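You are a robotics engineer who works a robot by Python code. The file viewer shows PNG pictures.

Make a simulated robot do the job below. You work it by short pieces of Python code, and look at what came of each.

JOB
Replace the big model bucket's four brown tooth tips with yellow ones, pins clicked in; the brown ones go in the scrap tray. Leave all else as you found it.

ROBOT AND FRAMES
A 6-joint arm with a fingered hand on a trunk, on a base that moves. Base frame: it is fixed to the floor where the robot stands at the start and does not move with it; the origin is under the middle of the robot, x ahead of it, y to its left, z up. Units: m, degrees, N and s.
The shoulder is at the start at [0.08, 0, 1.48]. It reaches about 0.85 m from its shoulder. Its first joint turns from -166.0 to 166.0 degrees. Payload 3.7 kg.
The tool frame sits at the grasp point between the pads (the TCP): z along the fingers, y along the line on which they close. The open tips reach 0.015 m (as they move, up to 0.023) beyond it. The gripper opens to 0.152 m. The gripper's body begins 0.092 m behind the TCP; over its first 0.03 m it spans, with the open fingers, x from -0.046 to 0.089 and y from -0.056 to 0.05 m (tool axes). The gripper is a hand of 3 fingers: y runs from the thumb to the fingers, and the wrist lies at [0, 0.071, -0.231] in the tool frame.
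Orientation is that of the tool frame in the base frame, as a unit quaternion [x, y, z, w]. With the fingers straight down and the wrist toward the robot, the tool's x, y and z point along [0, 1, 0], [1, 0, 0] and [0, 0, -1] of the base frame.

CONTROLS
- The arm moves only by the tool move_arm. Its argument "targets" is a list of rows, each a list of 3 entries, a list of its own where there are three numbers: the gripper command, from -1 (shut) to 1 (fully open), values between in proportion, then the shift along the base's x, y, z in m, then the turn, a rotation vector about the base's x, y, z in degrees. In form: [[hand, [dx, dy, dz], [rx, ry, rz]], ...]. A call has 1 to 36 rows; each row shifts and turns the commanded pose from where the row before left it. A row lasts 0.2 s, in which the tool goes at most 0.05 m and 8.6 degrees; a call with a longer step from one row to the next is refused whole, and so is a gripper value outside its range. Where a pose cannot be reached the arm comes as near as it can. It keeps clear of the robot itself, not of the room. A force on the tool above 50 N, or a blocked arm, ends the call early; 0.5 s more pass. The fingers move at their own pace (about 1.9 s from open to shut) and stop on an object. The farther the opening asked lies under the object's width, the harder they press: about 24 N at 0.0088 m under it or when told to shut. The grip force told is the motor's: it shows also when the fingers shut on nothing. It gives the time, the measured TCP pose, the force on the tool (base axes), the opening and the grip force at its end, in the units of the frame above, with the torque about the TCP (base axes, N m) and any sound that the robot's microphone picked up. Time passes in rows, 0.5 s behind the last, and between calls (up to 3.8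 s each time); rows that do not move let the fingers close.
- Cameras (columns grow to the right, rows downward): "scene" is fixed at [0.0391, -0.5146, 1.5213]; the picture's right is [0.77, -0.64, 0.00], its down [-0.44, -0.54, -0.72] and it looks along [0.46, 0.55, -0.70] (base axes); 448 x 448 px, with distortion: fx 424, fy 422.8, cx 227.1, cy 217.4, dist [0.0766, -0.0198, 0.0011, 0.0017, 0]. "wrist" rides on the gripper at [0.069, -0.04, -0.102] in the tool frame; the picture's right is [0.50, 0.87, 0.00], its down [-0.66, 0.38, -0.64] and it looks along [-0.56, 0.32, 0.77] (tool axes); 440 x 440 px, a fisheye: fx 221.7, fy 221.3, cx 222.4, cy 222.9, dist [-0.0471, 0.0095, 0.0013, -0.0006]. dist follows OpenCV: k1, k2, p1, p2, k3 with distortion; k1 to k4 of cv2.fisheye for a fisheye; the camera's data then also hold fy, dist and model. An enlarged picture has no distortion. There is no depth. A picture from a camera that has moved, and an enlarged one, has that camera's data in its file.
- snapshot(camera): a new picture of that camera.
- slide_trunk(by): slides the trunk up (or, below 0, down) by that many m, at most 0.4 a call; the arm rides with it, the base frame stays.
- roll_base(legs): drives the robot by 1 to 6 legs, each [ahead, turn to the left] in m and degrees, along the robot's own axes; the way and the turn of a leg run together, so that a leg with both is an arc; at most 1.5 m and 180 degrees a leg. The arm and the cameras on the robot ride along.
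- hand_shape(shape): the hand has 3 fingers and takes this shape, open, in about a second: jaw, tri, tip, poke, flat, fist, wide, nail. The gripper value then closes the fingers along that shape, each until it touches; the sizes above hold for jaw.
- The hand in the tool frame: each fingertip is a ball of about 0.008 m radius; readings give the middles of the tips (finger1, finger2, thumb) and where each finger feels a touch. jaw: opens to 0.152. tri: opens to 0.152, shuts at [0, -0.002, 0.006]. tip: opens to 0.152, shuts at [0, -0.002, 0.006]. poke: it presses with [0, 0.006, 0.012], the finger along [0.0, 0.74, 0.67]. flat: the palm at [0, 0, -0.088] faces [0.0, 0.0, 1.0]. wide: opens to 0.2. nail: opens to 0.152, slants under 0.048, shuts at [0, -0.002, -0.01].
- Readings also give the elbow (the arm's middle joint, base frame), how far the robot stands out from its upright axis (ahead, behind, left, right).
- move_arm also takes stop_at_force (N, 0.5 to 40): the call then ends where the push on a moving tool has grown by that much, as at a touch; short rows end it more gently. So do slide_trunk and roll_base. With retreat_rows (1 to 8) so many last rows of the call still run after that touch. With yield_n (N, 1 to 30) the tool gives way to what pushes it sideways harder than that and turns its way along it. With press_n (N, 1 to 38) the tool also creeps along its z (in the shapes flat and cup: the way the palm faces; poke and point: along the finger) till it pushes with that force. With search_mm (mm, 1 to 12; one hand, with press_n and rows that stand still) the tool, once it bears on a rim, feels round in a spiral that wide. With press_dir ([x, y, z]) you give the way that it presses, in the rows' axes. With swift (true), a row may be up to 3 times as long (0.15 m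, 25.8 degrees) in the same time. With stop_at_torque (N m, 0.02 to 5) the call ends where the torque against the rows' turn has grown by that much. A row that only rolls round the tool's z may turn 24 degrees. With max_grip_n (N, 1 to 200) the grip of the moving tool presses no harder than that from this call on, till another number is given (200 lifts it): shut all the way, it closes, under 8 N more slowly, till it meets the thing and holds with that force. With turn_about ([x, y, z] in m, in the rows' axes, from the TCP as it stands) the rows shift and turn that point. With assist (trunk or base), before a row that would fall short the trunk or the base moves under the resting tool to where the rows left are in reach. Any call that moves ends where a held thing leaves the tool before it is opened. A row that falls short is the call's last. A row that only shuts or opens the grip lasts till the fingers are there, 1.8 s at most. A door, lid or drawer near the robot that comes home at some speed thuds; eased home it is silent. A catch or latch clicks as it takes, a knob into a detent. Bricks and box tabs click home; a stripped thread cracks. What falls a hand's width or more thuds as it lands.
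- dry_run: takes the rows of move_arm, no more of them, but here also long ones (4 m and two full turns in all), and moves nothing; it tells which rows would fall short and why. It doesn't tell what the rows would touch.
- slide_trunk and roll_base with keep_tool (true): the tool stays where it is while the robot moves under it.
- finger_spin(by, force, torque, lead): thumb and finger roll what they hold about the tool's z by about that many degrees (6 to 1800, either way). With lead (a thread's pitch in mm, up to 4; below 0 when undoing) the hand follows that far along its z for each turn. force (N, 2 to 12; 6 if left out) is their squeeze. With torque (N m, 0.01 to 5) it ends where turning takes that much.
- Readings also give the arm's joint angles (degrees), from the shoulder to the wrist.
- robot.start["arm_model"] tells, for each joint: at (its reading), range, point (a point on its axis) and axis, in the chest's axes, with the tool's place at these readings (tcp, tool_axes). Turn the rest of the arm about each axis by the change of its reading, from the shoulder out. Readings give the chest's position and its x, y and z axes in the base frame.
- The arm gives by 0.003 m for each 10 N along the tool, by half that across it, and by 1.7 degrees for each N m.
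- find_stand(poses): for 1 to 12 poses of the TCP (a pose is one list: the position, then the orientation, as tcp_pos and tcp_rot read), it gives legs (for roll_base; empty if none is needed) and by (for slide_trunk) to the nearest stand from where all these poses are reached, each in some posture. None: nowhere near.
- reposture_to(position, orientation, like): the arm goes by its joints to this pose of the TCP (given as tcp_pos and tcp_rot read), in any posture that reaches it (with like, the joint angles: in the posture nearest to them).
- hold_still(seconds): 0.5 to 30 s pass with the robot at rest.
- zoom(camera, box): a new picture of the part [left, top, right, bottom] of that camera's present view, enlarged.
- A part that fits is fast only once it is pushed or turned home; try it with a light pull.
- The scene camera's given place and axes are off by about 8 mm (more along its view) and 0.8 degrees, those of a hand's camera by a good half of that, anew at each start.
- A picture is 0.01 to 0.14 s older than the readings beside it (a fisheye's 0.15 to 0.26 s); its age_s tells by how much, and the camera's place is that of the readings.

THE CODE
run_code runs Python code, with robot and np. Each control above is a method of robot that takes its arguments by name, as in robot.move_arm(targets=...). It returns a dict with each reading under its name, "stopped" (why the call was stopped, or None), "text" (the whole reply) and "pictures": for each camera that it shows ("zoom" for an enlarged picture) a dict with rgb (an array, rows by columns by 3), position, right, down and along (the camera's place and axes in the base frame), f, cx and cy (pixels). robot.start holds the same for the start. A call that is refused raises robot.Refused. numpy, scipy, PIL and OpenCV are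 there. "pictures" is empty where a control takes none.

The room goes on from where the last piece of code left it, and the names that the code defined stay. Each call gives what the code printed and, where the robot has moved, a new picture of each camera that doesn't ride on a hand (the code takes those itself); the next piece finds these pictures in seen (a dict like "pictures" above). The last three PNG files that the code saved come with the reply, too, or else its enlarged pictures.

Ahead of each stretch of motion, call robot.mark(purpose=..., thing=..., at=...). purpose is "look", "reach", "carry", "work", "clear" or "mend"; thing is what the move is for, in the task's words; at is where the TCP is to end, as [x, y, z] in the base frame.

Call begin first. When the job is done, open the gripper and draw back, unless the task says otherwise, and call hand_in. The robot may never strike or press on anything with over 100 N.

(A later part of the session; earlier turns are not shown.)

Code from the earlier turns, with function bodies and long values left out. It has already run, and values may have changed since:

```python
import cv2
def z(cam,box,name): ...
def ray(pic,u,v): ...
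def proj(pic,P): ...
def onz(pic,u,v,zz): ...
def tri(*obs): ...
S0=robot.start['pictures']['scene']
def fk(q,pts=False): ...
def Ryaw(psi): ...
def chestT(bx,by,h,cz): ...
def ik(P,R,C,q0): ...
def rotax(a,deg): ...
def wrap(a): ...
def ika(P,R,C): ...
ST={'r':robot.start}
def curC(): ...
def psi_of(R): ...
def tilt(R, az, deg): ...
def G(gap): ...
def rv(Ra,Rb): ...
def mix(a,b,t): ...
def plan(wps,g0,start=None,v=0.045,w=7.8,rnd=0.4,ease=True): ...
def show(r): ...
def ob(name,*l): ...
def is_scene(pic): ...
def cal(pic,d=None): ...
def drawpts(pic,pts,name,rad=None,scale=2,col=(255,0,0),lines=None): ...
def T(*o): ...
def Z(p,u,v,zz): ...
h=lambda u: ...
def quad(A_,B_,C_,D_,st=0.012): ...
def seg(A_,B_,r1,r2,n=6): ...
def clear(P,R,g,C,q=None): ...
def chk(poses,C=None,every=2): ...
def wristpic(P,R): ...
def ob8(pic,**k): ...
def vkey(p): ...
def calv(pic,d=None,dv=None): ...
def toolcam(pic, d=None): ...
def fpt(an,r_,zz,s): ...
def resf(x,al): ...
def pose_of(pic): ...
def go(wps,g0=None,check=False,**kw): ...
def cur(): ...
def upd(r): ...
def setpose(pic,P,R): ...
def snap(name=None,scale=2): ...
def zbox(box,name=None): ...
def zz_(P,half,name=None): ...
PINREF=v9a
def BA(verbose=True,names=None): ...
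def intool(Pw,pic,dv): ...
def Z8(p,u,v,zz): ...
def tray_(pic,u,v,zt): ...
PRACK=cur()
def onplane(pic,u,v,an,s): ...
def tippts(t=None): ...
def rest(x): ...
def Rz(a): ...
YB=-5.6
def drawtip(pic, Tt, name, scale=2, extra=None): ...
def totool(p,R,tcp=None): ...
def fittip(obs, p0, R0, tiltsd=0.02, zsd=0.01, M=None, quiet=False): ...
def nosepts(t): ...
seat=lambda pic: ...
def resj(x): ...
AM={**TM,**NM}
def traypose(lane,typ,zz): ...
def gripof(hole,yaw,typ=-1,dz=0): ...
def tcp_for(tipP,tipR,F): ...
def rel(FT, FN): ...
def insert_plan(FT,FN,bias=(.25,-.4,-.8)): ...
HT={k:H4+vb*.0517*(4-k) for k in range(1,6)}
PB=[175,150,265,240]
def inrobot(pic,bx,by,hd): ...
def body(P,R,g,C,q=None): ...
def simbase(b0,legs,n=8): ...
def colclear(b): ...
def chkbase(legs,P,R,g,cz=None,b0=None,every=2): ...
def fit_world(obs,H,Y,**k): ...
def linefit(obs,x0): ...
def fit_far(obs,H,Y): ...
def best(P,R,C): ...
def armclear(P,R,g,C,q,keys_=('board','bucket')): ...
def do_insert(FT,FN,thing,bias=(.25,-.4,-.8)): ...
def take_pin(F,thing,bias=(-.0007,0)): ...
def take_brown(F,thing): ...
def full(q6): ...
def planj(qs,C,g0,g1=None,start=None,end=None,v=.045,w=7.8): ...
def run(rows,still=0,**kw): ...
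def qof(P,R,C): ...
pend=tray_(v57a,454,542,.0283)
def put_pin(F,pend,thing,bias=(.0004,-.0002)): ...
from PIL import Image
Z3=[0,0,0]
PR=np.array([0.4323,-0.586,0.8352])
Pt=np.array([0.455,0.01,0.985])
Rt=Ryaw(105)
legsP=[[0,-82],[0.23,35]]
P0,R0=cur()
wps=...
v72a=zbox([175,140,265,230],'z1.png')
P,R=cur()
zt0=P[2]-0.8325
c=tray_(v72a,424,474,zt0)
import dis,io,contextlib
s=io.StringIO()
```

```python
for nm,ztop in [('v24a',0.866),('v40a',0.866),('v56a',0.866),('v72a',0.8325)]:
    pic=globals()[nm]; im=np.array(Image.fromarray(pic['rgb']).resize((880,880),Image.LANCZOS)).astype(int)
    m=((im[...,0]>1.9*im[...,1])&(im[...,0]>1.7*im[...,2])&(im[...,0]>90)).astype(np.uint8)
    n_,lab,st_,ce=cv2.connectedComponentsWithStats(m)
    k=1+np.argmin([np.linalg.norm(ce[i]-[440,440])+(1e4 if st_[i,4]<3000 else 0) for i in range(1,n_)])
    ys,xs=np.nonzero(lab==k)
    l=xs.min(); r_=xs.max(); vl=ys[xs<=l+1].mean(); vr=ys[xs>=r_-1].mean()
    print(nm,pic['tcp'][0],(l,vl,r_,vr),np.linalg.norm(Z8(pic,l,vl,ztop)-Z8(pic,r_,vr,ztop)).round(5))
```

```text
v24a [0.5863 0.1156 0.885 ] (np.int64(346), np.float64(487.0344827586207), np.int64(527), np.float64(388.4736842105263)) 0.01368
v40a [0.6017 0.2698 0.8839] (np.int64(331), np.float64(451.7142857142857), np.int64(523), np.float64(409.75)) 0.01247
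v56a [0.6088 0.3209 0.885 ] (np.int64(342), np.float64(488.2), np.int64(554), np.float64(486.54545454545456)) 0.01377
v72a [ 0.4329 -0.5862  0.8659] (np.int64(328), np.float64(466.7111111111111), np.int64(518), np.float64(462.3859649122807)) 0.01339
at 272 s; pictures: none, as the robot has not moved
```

```python
Fp=(np.array([0.0016,-0.0026,0.0334+0.0135]),np.eye(3))
take_pin(Fp,'pin out of the rack')
v73a=zbox([175,140,265,230],'z1.png')
```

```text
{'stopped': None, 'time_s': 273.4, 'tcp_pos': [0.432, -0.5889, 0.8362], 'contact_force': [-0.3, 0.2, -0.4], 'ft_torque': [-0.02, -0.02, -0.01], 'finger_gap': 0.0255, 'finger_force': 0.1, 'joint angles': [20.6, 23.2, 0.0, 64.3, -30.0, -59.5, -128.8], 'robot x, y, heading': [0.2373, -0.0719, -47.1], 'chest position': [0.2371, -0.0689, 1.4128]} psi 70.19
fingertips: [[0.0182, 0.0094, 0.0058], [-0.0187, 0.0099, 0.0061], [0.0, -0.0214, 0.006]] | joints allow a turn about the tool's z of: [60.0, -30.0]
rest [ 0.432  -0.5889  0.8362] [ 0.   -0.    0.34]
{'stopped': None, 'time_s': 275.0, 'tcp_pos': [0.4319, -0.5885, 0.8358], 'contact_force': [1.0, 0.2, 0.5], 'ft_torque': [0.03, -0.01, 0.05], 'finger_gap': 0.0113, 'finger_force': 23.7, 'joint angles': [20.6, 23.1, 0.0, 64.3, -30.0, -59.5, -128.8], 'robot x, y, heading': [0.2374, -0.0719, -47.1], 'chest position': [0.2372, -0.0688, 1.4128]} psi 70.19
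mean force: [0.35, -0.07, 0.41] | fingertips: [[0.0097, 0.0064, 0.0047], [-0.0098, 0.0063, 0.0051], [-0.0001, -0.0112, 0.005]] | touch: [[0.0055, 0.003, 0.0054], [-0.0056, 0.0041, 0.005], [0.0005, -0.0077, 0.005]] | joints allow a turn about the tool's z of: [60.0, -30.0]
{'stopped': None, 'time_s': 276.6, 'tcp_pos': [0.4307, -0.5875, 0.8578], 'contact_force': [0.3, 0.3, -0.4], 'ft_torque': [-0.02, -0.01, -0.05], 'finger_gap': 0.0113, 'finger_force': 24.5, 'joint angles': [20.6, 22.4, 0.0, 70.6, -28.6, -64.3, -131.9], 'robot x, y, heading': [0.2373, -0.0719, -47.1], 'chest position': [0.2371, -0.0689, 1.4128]} psi 70.19
fingertips: [[0.0097, 0.0064, 0.0047], [-0.0098, 0.0063, 0.0051], [-0.0001, -0.0112, 0.005]] | touch: [[0.0057, 0.0034, 0.0047], [-0.0054, 0.0043, 0.0053], [0.0003, -0.0076, 0.0051]] | joints allow a turn about the tool's z of: [80.0, -30.0]
at 277 s; pictures: scene, z1.png
```

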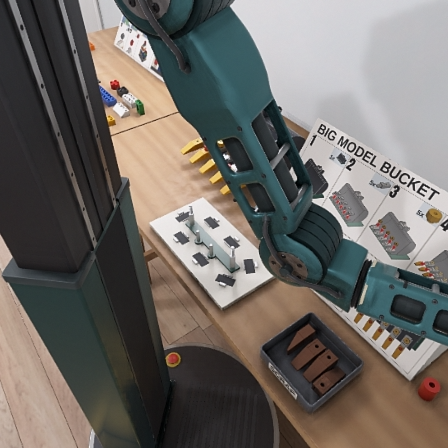

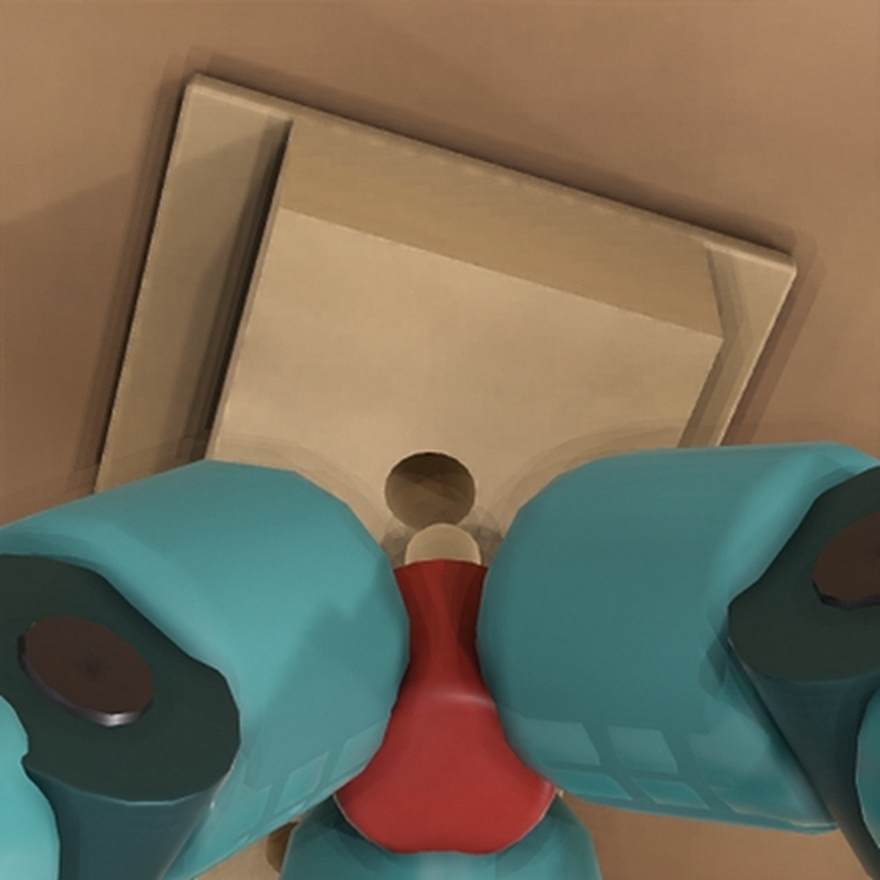

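```python
C0=curC(); P0,R0=cur()
H1m=np.array([0.6085,0.321,0.8525])
wps=[(np.array([0.431,-0.57,0.895]),Ryaw(73)),(np.array([0.45,-0.40,0.925]),Ryaw(92)),(np.array([0.485,-0.2,0.935]),Ryaw(127)),(np.array([0.495,-0.04,0.94]),Ryaw(165)),(np.array([0.54,0.16,0.935]),Ryaw(198)),(H1m+np.array([-0.006,-0.012,0.062]),Ryaw(209)),(H1m+np.array([0,0,0.045]),Ryaw(210))]
rows,poses=plan(wps,-1); print(len(rows)); chk(poses,C0,1)
print(robot.dry_run(targets=rows)['text'][:500])
```

```text
25
0 [ 0.431 -0.577  0.879] psi 72 D 0.514 (36, [20, 20, 78, -27, -69, -136]) [(0.118, 'small', 'finger'), (0.136, 'board', 'finger')]
1 [ 0.434 -0.542  0.9  ] psi 76 D 0.474 (31, [18, 15, 92, -25, -74, -141]) [(0.101, 'small', 'finger'), (0.11, 'board', 'finger')]
2 [ 0.439 -0.5    0.907] psi 81 D 0.439 (27, [15, 8, 102, -23, -77, -145]) [(0.081, 'small', 'finger'), (0.083, 'board', 'finger')]
3 [ 0.444 -0.458  0.915] psi 86 D 0.405 (25, [12, 2, 111, -22, -80, -147]) [(0.074, 'board', 'finger'), (0.081, 'small', 'finger')]
4 [ 0.449 -0.415  0.921] psi 91 D 0.374 (23, [7, -3, 119, -22, -82, -149]) [(0.076, 'board', 'finger'), (0.096, 'small', 'finger')]
5 [ 0.455 -0.373  0.926] psi 97 D 0.347 (22, [1, -9, 125, -21, -82, -149]) [(0.078, 'board', 'finger'), (0.12, 'small', 'finger')]
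6 [ 0.462 -0.33   0.929] psi 104 D 0.325 (17, [-6, -14, 130, -22, -83, -149]) [(0.078, 'board', 'finger'), (0.148, 'small', 'finger')]
7 [ 0.47  -0.287  0.931] psi 112 D 0.309 (13, [-15, -18, 134, -23, -83, -147]) [(0.079, 'board', 'finger'), (0.179, 'small', 'finger')]
8 [ 0.477 -0.245  0.933] psi 119 D 0.297 (10, [-27, -21, 137, -25, -84, -144]) [(0.077, 'board', 'finger'), (0.181, 'stand', 'finger')]
9 [ 0.482 -0.206  0.934] psi 127 D 0.29 (9, [-39, -23, 138, -27, -85, -140]) [(0.071, 'board', 'finger'), (0.151, 'stand', 'finger')]
10 [ 0.486 -0.171  0.936] psi 134 D 0.286 (8, [-50, -24, 139, -29, -87, -137]) [(0.065, 'board', 'finger'), (0.126, 'stand', 'finger')]
11 [ 0.489 -0.138  0.937] psi 142 D 0.285 (8, [-60, -24, 139, -30, -88, -135]) [(0.061, 'board', 'finger'), (0.106, 'stand', 'finger')]
12 [ 0.491 -0.107  0.938] psi 149 D 0.287 (8, [-69, -23, 139, -31, -90, -134]) [(0.058, 'board', 'finger'), (0.091, 'stand', 'finger')]
13 [ 0.493 -0.074  0.939] psi 157 D 0.291 (9, [-78, -21, 138, -31, -91, -134]) [(0.055, 'board', 'finger'), (0.082, 'stand', 'finger')]
14 [ 0.498 -0.038  0.939] psi 164 D 0.3 (11, [-85, -18, 136, -31, -92, -134]) [(0.051, 'board', 'finger'), (0.084, 'stand', 'finger')]
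15 [0.505 0.001 0.939] psi 172 D 0.315 (14, [-91, -14, 133, -31, -92, -136]) [(0.049, 'board', 'finger'), (0.1, 'stand', 'finger')]
16 [0.514 0.043 0.938] psi 179 D 0.335 (19, [-96, -8, 128, -29, -91, -138]) [(0.06, 'board', 'cam'), (0.101, 'stand', 'finger')]
17 [0.523 0.086 0.937] psi -174 D 0.359 (25, [-99, -3, 122, -28, -89, -141]) [(0.06, 'board', 'cam'), (0.099, 'stand', 'finger')]
18 [0.533 0.128 0.935] psi -168 D 0.385 (28, [-101, 2, 116, -25, -87, -144]) [(0.085, 'board', 'cam'), (0.111, 'bucket', 'finger')]
19 [0.546 0.169 0.933] psi -162 D 0.416 (26, [-103, 8, 108, -24, -83, -146]) [(0.1, 'bucket', 'cam'), (0.121, 'board', 'cam')]
20 [0.561 0.209 0.928] psi -158 D 0.45 (25, [-104, 14, 99, -22, -79, -147]) [(0.078, 'bucket', 'cam'), (0.158, 'stand', 'fore')]
21 [0.577 0.249 0.923] psi -155 D 0.487 (24, [-104, 20, 88, -21, -74, -148]) [(0.061, 'bucket', 'cam'), (0.168, 'stand', 'fore')]
22 [0.594 0.288 0.917] psi -153 D 0.524 (24, [-105, 28, 75, -21, -68, -148]) [(0.046, 'bucket', 'cam'), (0.165, 'small', 'finger')]
23 [0.605 0.314 0.908] psi -151 D 0.552 (25, [-105, 33, 63, -21, -61, -147]) [(0.041, 'bucket', 'cam'), (0.139, 'small', 'finger')]
24 [0.608 0.321 0.898] psi -150 D 0.563 (26, [-105, 35, 58, -21, -58, -146]) [(0.035, 'bucket', 'cam'), (0.127, 'small', 'finger')]
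every row is in reach
fingertips at the last pose, as now bent (base frame): [[0.609, 0.309, 0.893], [0.599, 0.326, 0.893], [0.618, 0.326, 0.893]]
at 277 s; pictures: scene
```

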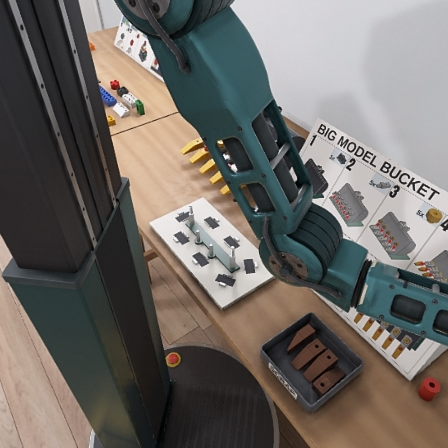

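```python
robot.mark(purpose='carry',thing='pin to tooth 1',at=(H1m+np.array([0,0,0.045])).round(4).tolist())
go(wps,still=2)
V74=snap('w.png'); v74a=zbox([175,140,265,230],'z1.png'); v74b=zbox([150,100,300,250],'z2.png')
```

```text
{'stopped': None, 'time_s': 282.5, 'tcp_pos': [0.6075, 0.3197, 0.8974], 'contact_force': [0.6, 0.1, 0.7], 'ft_torque': [0.04, 0.0, 0.02], 'finger_gap': 0.0115, 'finger_force': 23.7, 'joint angles': [-105.5, 34.2, 0.0, 58.7, -21.5, -58.3, -145.6], 'robot x, y, heading': [0.2374, -0.0719, -47.1], 'chest position': [0.2374, -0.0686, 1.4128]} psi -150.26
mean force: [0.23, 0.22, -0.1] | fingertips: [[0.0097, 0.0064, 0.0047], [-0.0098, 0.0063, 0.0051], [-0.0007, -0.0113, 0.0051]] | touch: [[0.0059, 0.0032, 0.0059], [-0.0052, 0.0031, 0.0048], [0.0002, -0.0064, 0.0047]] | joints allow a turn about the tool's z of: [50.0, -20.0]
rest [0.6075 0.3197 0.8974] [-0.02 -0.26 -0.26]
at 282 s; pictures: scene, w.png, z1.png, z2.png
```

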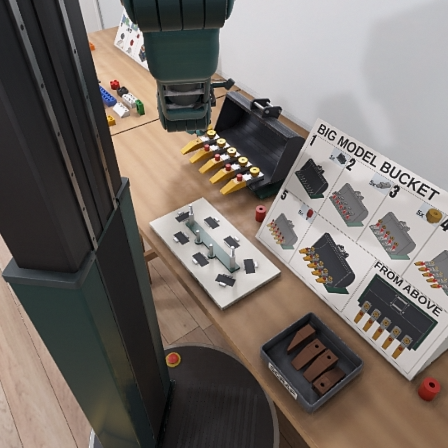

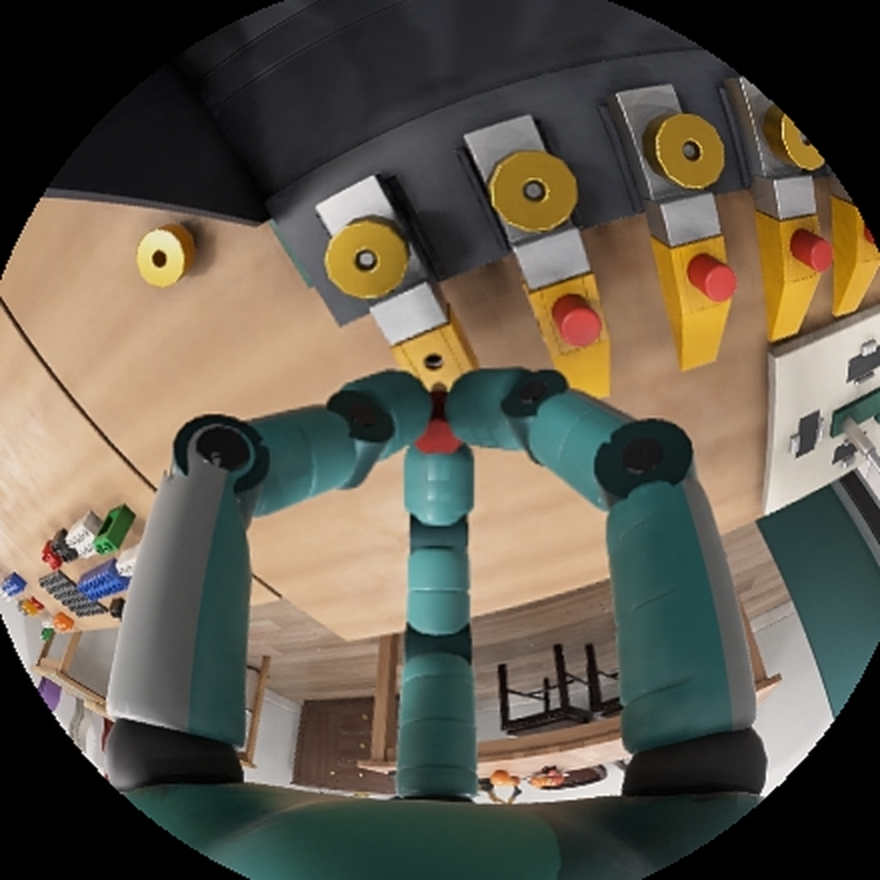

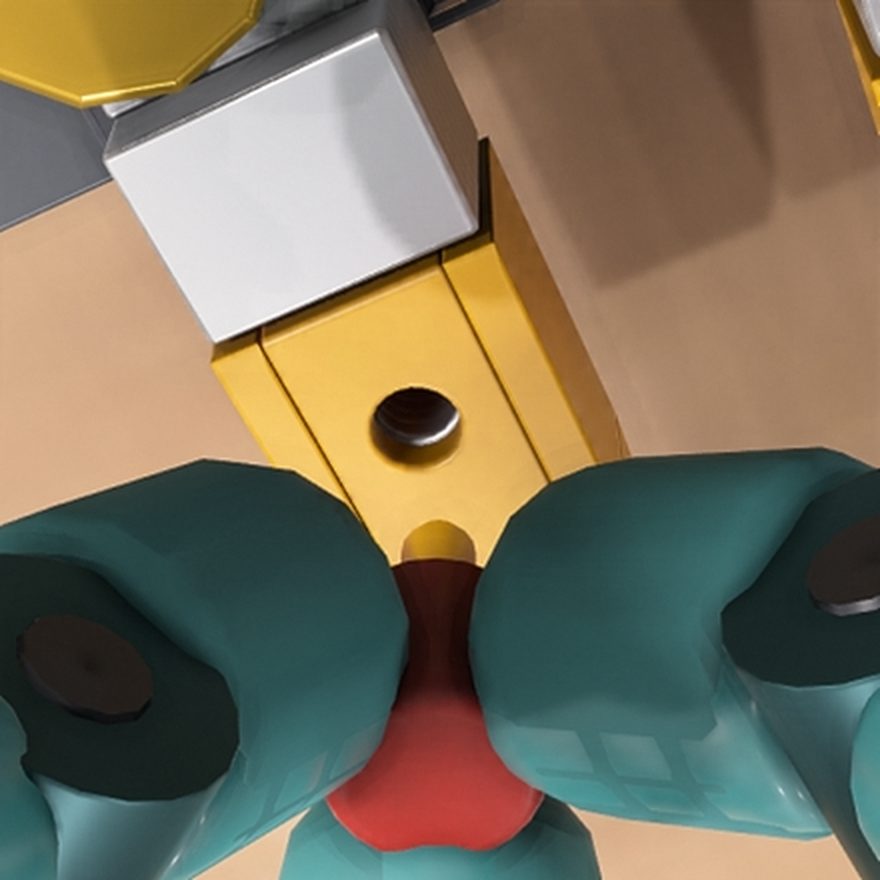

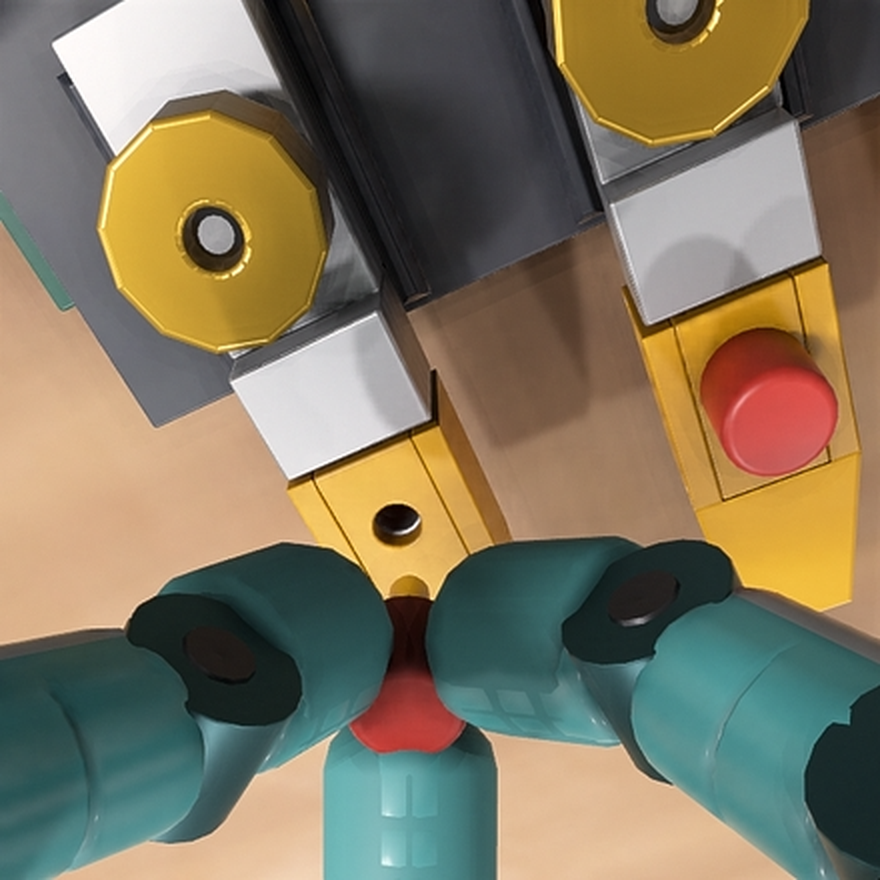

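```python
obs=[(v74a,dict(hole=(416,427),rtL=(211,360),rtR=(495,241),bL=(217,343),bR=(478,231),cL=(105,160),cR=(380,31),rbR=(488,139)))]
p0,R0=totool(H1m,Rz(YB))
F=fittip(obs,p0,R0,tiltsd=0.01,zsd=0.001,M=AM)
P,R=cur(); print(P+R@F[0])
pend=tray_(v74a,439,549,0.0283); print(pend, tray_(v74a,416,427,F[0][2]), tray_(v74a,416,427,P[2]-0.8525))
ims=[np.array(Image.fromarray(globals()[n]['rgb']).resize((880,880),Image.LANCZOS))[380:880,290:590] for n in ['v41a','v57a','v74a']]
Image.fromarray(np.hstack(ims)).save('cmp.png')
```

```text
pos mm [-0.86 -2.11 45.28] ypr [54.96 -0.94  0.29] sd [0.19 0.1  0.43] [0.38 0.35 0.23] res [ 0.6 -0.3  1.3  0.6 -1.4 -0.4 -1.6  1.5 -1.1  0.5  0.7 -1.   0.4 -0.9  0.7  0.3  2.   0.8  0.4]
[0.6091 0.3215 0.8521]
[ 0.0001 -0.0004  0.0283] [-0.0009 -0.0022  0.0453] [-0.0007 -0.0023  0.0449]
at 282 s; pictures: cmp.png
```

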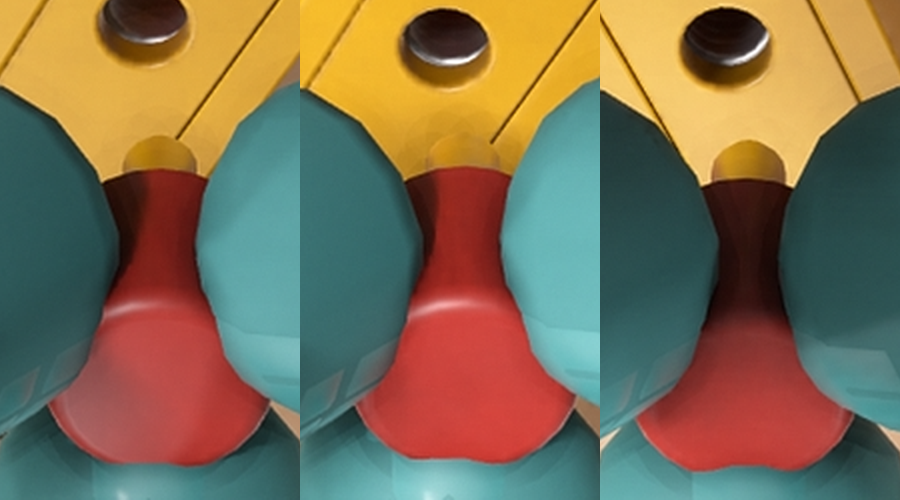

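```python
pend=tray_(v74a,439,550,0.028)
ok=put_pin(F,pend,'pin into tooth 1'); print(ok); print(ST['r']['text'])
v75a=zbox(PB,'z1.png')
```

```text
off [-1.4281 -1.4537]
{'stopped': None, 'time_s': 285.2, 'tcp_pos': [0.6088, 0.3234, 0.8694], 'contact_force': [-2.3, -1.7, 7.9], 'ft_torque': [-0.01, 0.02, -0.02], 'finger_gap': 0.0116, 'finger_force': 24.0, 'joint angles': [-105.5, 36.7, 0.0, 47.5, -23.9, -50.3, -141.4], 'robot x, y, heading': [0.2374, -0.0719, -47.1], 'chest position': [0.236, -0.0717, 1.4129]} psi -150.26
fingertips: [[0.01, 0.006, 0.0043], [-0.0098, 0.0063, 0.0051], [-0.0007, -0.0113, 0.0051]] | touch: [[0.0059, 0.003, 0.0055], [-0.0066, 0.0031, 0.0053], [-0.0004, -0.0068, 0.0047]] | joints allow a turn about the tool's z of: [30.0, -20.0] | heard: snap
left 0.0010822837122878015
{'stopped': None, 'time_s': 287.3, 'tcp_pos': [0.6099, 0.323, 0.8696], 'contact_force': [-1.0, 0.2, -2.2], 'ft_torque': [0.02, 0.03, 0.01], 'finger_gap': 0.0115, 'finger_force': 23.7, 'joint angles': [-105.5, 36.3, 0.0, 48.6, -23.6, -51.0, -141.8], 'robot x, y, heading': [0.2374, -0.0719, -47.1], 'chest position': [0.2382, -0.0701, 1.412]} psi -150.26
mean force: [-0.86, -0.43, -1.35] | fingertips: [[0.01, 0.006, 0.0043], [-0.0098, 0.0063, 0.0051], [-0.0007, -0.0113, 0.0051]] | touch: [[0.0061, 0.0037, 0.005], [-0.0058, 0.0029, 0.0047], [-0.0001, -0.0073, 0.0046]] | joints allow a turn about the tool's z of: [30.0, -20.0]
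True
time_s: 287.3
tcp_pos: [0.6099, 0.323, 0.8696]
tcp_rot: [0.865, -0.502, 0.001, 0.0]
contact_force: [-1.0, 0.2, -2.2]
mean force: [-0.86, -0.43, -1.35]
ft_torque: [0.02, 0.03, 0.01]
finger_gap: 0.0115
finger_force: 23.7
shape: jaw
fingertips: [[0.01, 0.006, 0.0043], [-0.0098, 0.0063, 0.0051], [-0.0007, -0.0113, 0.0051]]
touch: [[0.0061, 0.0037, 0.005], [-0.0058, 0.0029, 0.0047], [-0.0001, -0.0073, 0.0046]]
joint angles: [-105.5, 36.3, 0.0, 48.6, -23.6, -51.0, -141.8]
elbow: [0.4125, 0.0684, 1.1589]
joints allow a turn about the tool's z of: [30.0, -20.0]
trunk travel left (down, up): [-0.773, 0.067]
robot x, y, heading: [0.2374, -0.0719, -47.1]
stands out: [0.268, 0.268, 0.6, 0.304]
chest position: [0.2382, -0.0701, 1.412]
chest axes: [[0.682, -0.7314, 0.0001], [0.7314, 0.682, -0.0003], [0.0002, 0.0002, 1.0]]
at 287 s; pictures: scene, z1.png
```

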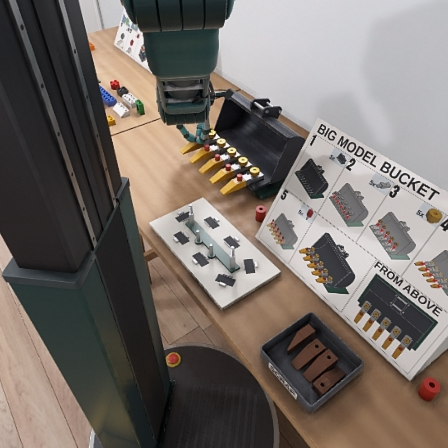

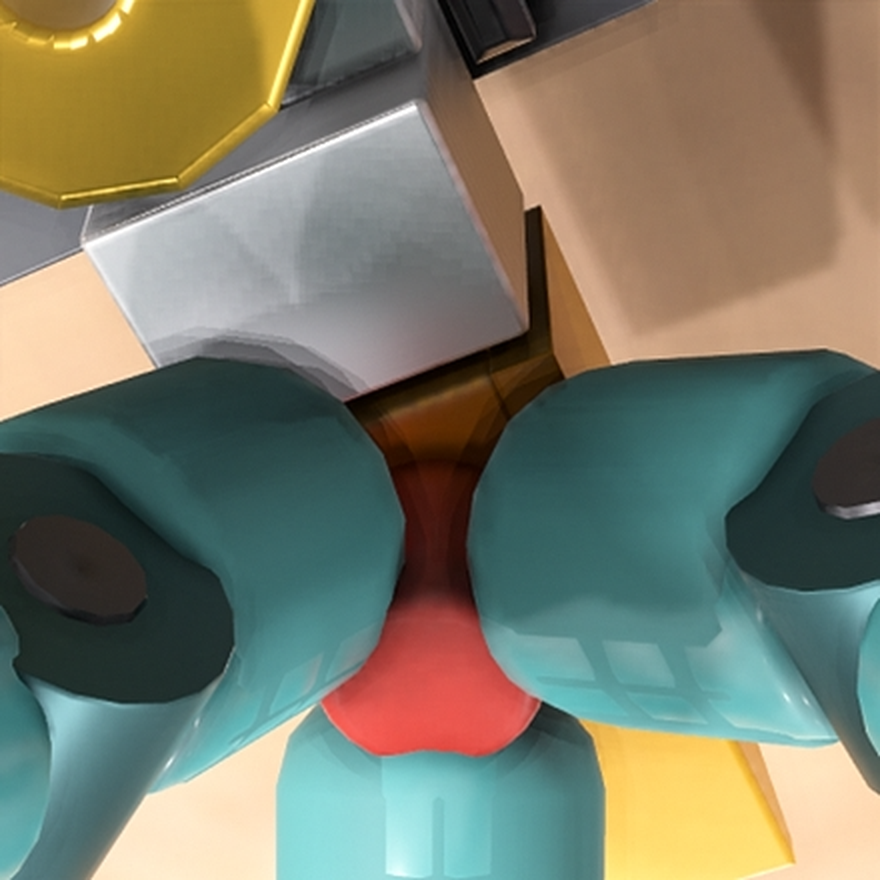

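```python
robot.mark(purpose='work',thing='pin in tooth 1, light pull',at=(cur()[0]+np.array([0,0,0.0005])).round(4).tolist())
upd(robot.move_arm(targets=[[-1,[0,0,0.0003],Z3],[-1,[0,0,0.0002],Z3],[-1,Z3,Z3],[-1,Z3,Z3],[-1,Z3,Z3]])); show(ST['r'])
```

```text
{'stopped': None, 'time_s': 288.8, 'tcp_pos': [0.61, 0.3231, 0.8696], 'contact_force': [-0.5, -0.8, -2.3], 'ft_torque': [0.02, 0.01, -0.01], 'finger_gap': 0.0115, 'finger_force': 23.9, 'joint angles': [-105.5, 36.3, 0.0, 48.6, -23.6, -51.0, -141.8], 'robot x, y, heading': [0.2374, -0.0719, -47.1], 'chest position': [0.2382, -0.0701, 1.412]} psi -150.26
mean force: [-0.59, -0.38, -1.76] | fingertips: [[0.0104, 0.0061, 0.0047], [-0.0098, 0.0063, 0.0051], [-0.0007, -0.0113, 0.0051]] | touch: [[0.0057, 0.0043, 0.0054], [-0.0062, 0.0029, 0.0057], [-0.0004, -0.0067, 0.0056]] | joints allow a turn about the tool's z of: [30.0, -20.0]
at 289 s; pictures: scene
```

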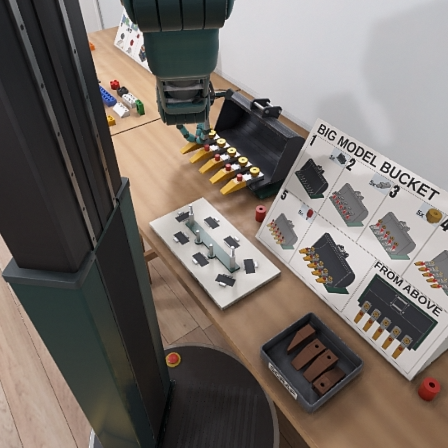

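```python
P0,R0=cur()
nut=Z8(v74b,215,232,0.865); print('nut',nut,'r',np.linalg.norm(Z8(v74b,98,225,0.865)-nut))
th=P0+R0@np.array([0,-0.017,0.006]); print('thumb-nut',np.linalg.norm((th-nut)[:2]))
Pend_=np.array([0.50,0.27,1.0])
wps=[(P0+np.array([-0.003,0,0.05]),R0,G(.026)),(Pend_,Ryaw(212),1.0)]
C0=curC()
rows,poses=plan(wps,G(.02),start=(P0+np.array([0,0,0.018]),R0)); chk(poses,C0,1)
robot.mark(purpose='clear',thing='pin in tooth 1',at=Pend_.tolist())
pre=[[G(.02),[0,0,-0.0006],Z3],[G(.02),Z3,Z3],[G(.02),[0,0,0.0186],Z3]]
print(rows[:3])
```

```text
nut [0.6552 0.3165 0.865 ] r 0.012486728939611206
thumb-nut 0.033937450262556505
0 [0.607 0.323 0.911] psi -150 D 0.557 (26, [-106, 35, 61, -21, -61, -146]) [(0.047, 'bucket', 'cam'), (0.128, 'small', 'finger')]
1 [0.579 0.309 0.94 ] psi -150 D 0.521 (23, [-108, 30, 76, -20, -71, -149]) [(0.076, 'bucket', 'cam'), (0.157, 'small', 'finger')]
2 [0.547 0.293 0.965] psi -149 D 0.483 (22, [-110, 26, 89, -21, -80, -150]) [(0.109, 'bucket', 'finger'), (0.183, 'stand', 'fore')]
3 [0.515 0.277 0.989] psi -148 D 0.446 (21, [-113, 22, 100, -21, -88, -151]) [(0.135, 'bucket', 'finger'), (0.167, 'stand', 'finger')]
4 [0.5  0.27 1.  ] psi -148 D 0.43 (20, [-115, 21, 104, -22, -91, -152]) [(0.147, 'bucket', 'finger'), (0.159, 'stand', 'finger')]
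[[-0.6732344702524292, [-0.0025620985186036727, -0.0001749987593909763, 0.023832591032151185], [3.587502307644253e-05, 0.0008436521511051598, 0.007438919499404145]], [-0.23031012523663685, [-0.02803407657326673, -0.013519925515172726, 0.028903226513515956], [0.0027716061618754495, 0.06517825773939002, 0.5747105744938334]], [0.27185727281913347, [-0.03240972445229784, -0.016083704377729102, 0.024352727532380714], [0.003297184892702991, 0.07753798851623232, 0.683692744648645]]]
at 289 s; pictures: none, as the robot has not moved
```

```python
upd(robot.move_arm(targets=pre+rows+[[1.0,Z3,Z3]]*2)); ST['g']=1.0; show(ST['r'])
V76=snap('w.png')
zs=robot.zoom(camera='scene',box=[165,110,275,220])['pictures']['zoom']
Image.fromarray(zs['rgb']).resize((880,880),Image.LANCZOS).save('z1.png')
v76a=zz_(HT[3]+np.array([0,0,0.005]),110,'z2.png')
```

```text
{'stopped': None, 'time_s': 292.0, 'tcp_pos': [0.4989, 0.2685, 1.0], 'contact_force': [-0.5, -0.4, -0.1], 'ft_torque': [-0.02, 0.01, -0.01], 'finger_gap': 0.1149, 'finger_force': 0.1, 'joint angles': [-114.8, 21.4, 0.0, 104.2, -22.0, -91.6, -151.8], 'robot x, y, heading': [0.2374, -0.0719, -47.1], 'chest position': [0.2379, -0.0704, 1.412]} psi -147.9
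mean force: [-0.15, -0.11, -0.09] | fingertips: [[0.0597, 0.034, 0.0065], [-0.0586, 0.0342, 0.0076], [-0.0004, -0.0686, 0.0071]] | joints allow a turn about the tool's z of: [50.0, -20.0]
at 292 s; pictures: scene, w.png, z1.png, z2.png
```

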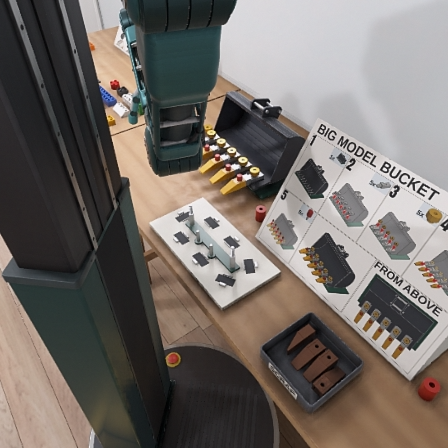

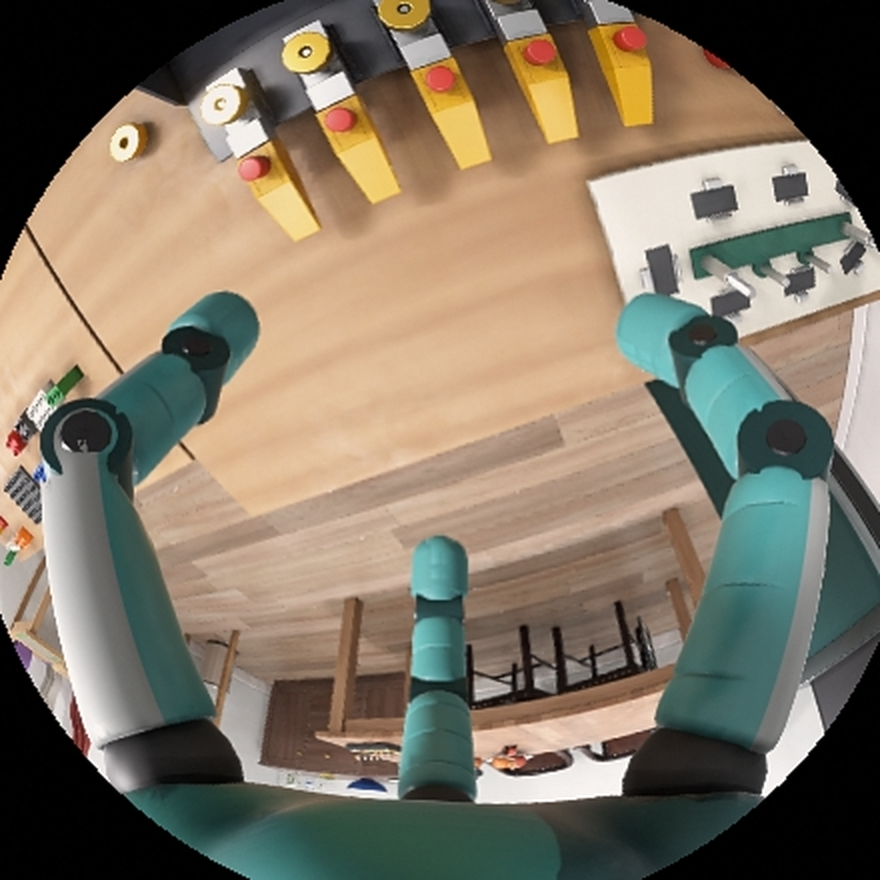

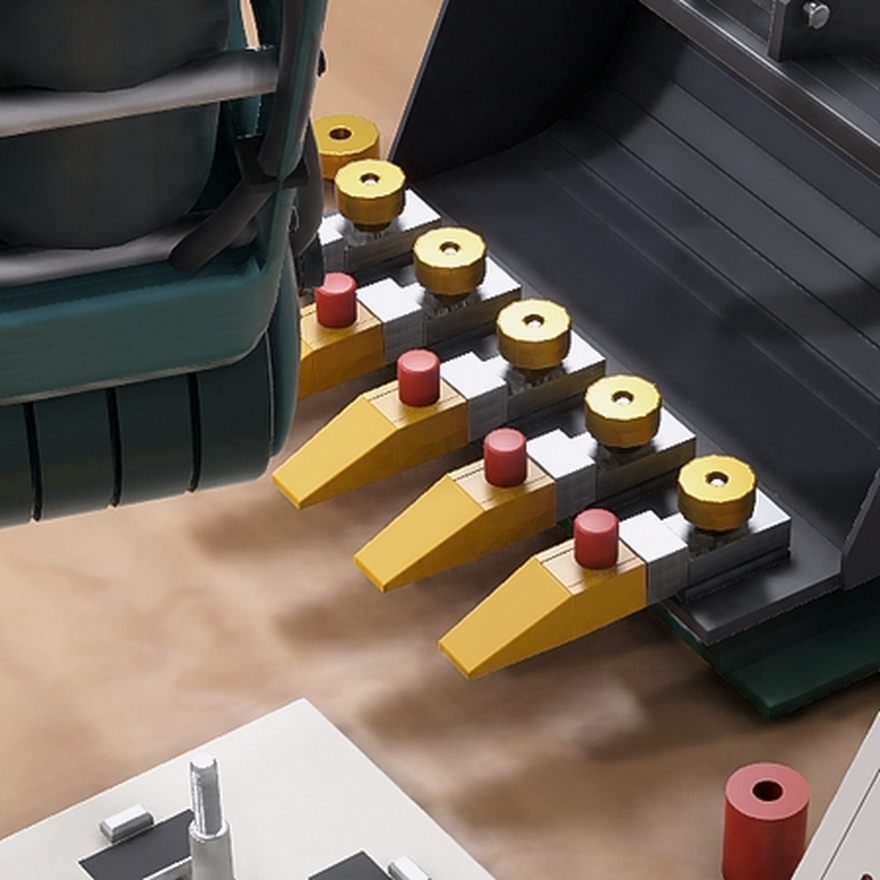

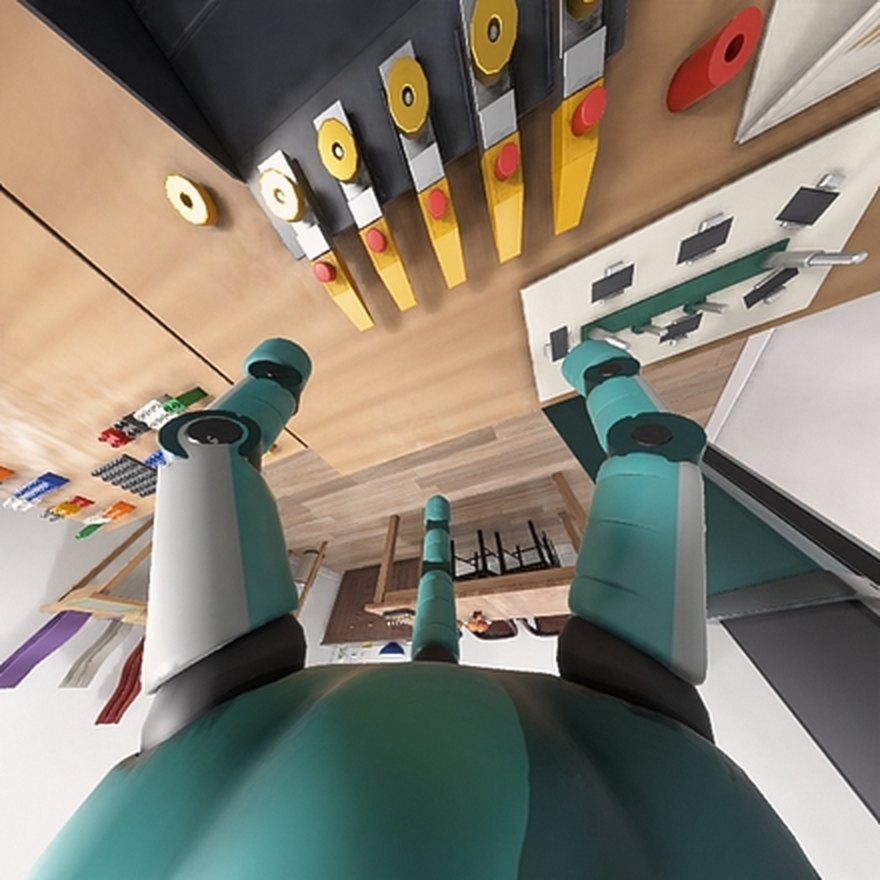

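```python
v76b=zbox([105,35,205,125][:2]+[205,135],'z1.png')
zs=robot.zoom(camera='scene',box=[250,300,372,422])['pictures']['zoom']
Image.fromarray(zs['rgb']).resize((880,880),Image.LANCZOS).save('z2.png')
now=robot.snapshot(camera='scene')['pictures']['scene']['rgb']
st=robot.start['pictures']['scene']['rgb'] if 'pictures' in robot.start else S0['rgb']
Image.fromarray(np.hstack([st,now])).resize((1792,896),Image.LANCZOS).save('cmp.png')
```

```text
at 292 s; pictures: z1.png, z2.png, cmp.png
```

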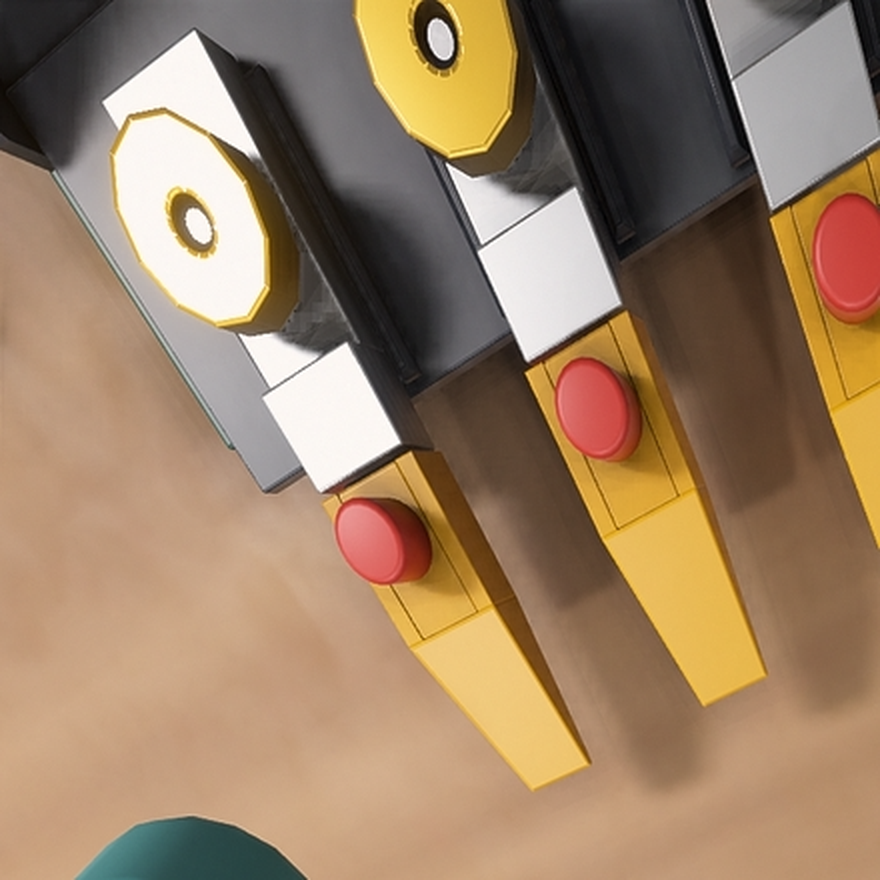

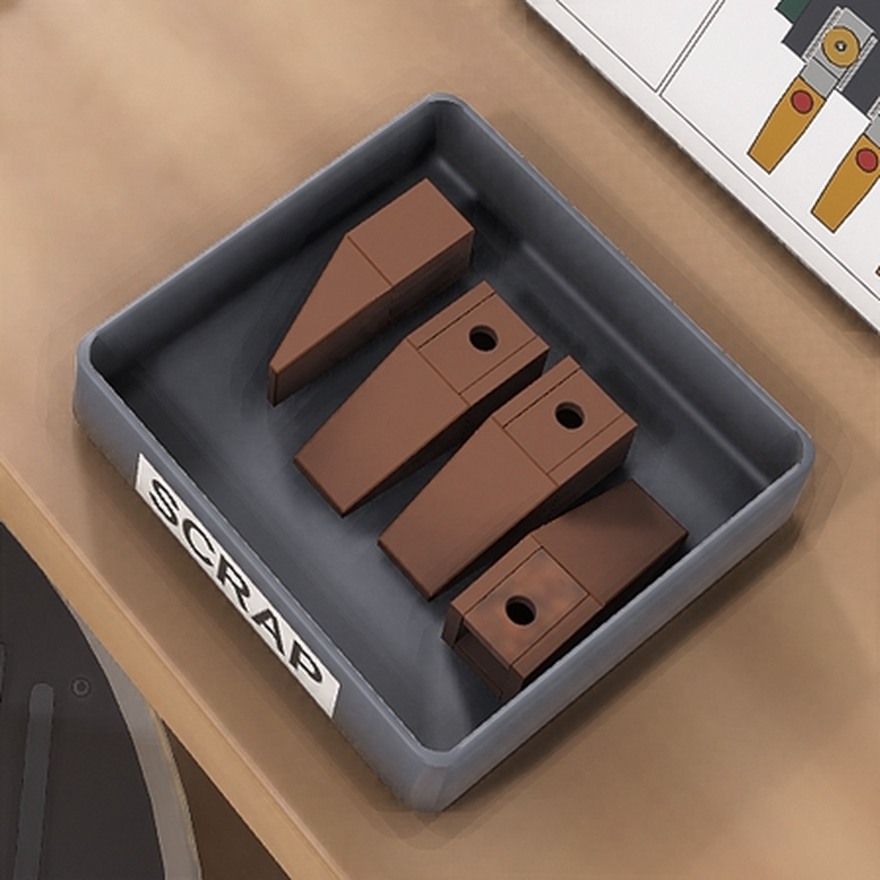

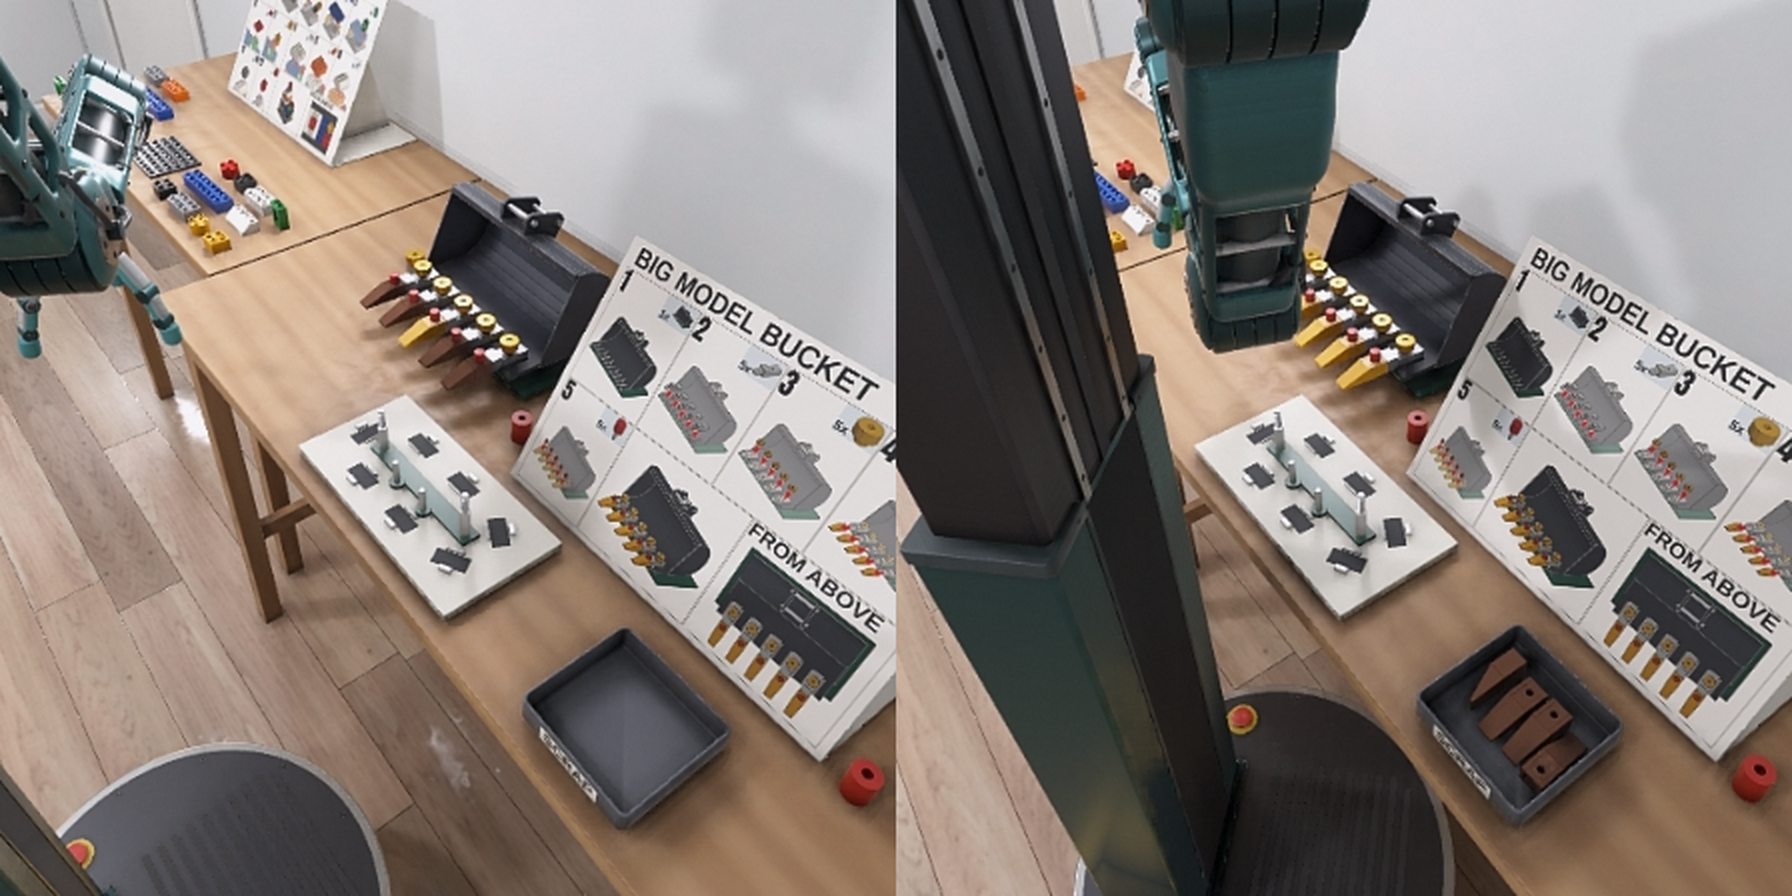

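Request:
hand_in()

```text
Handed in.
```

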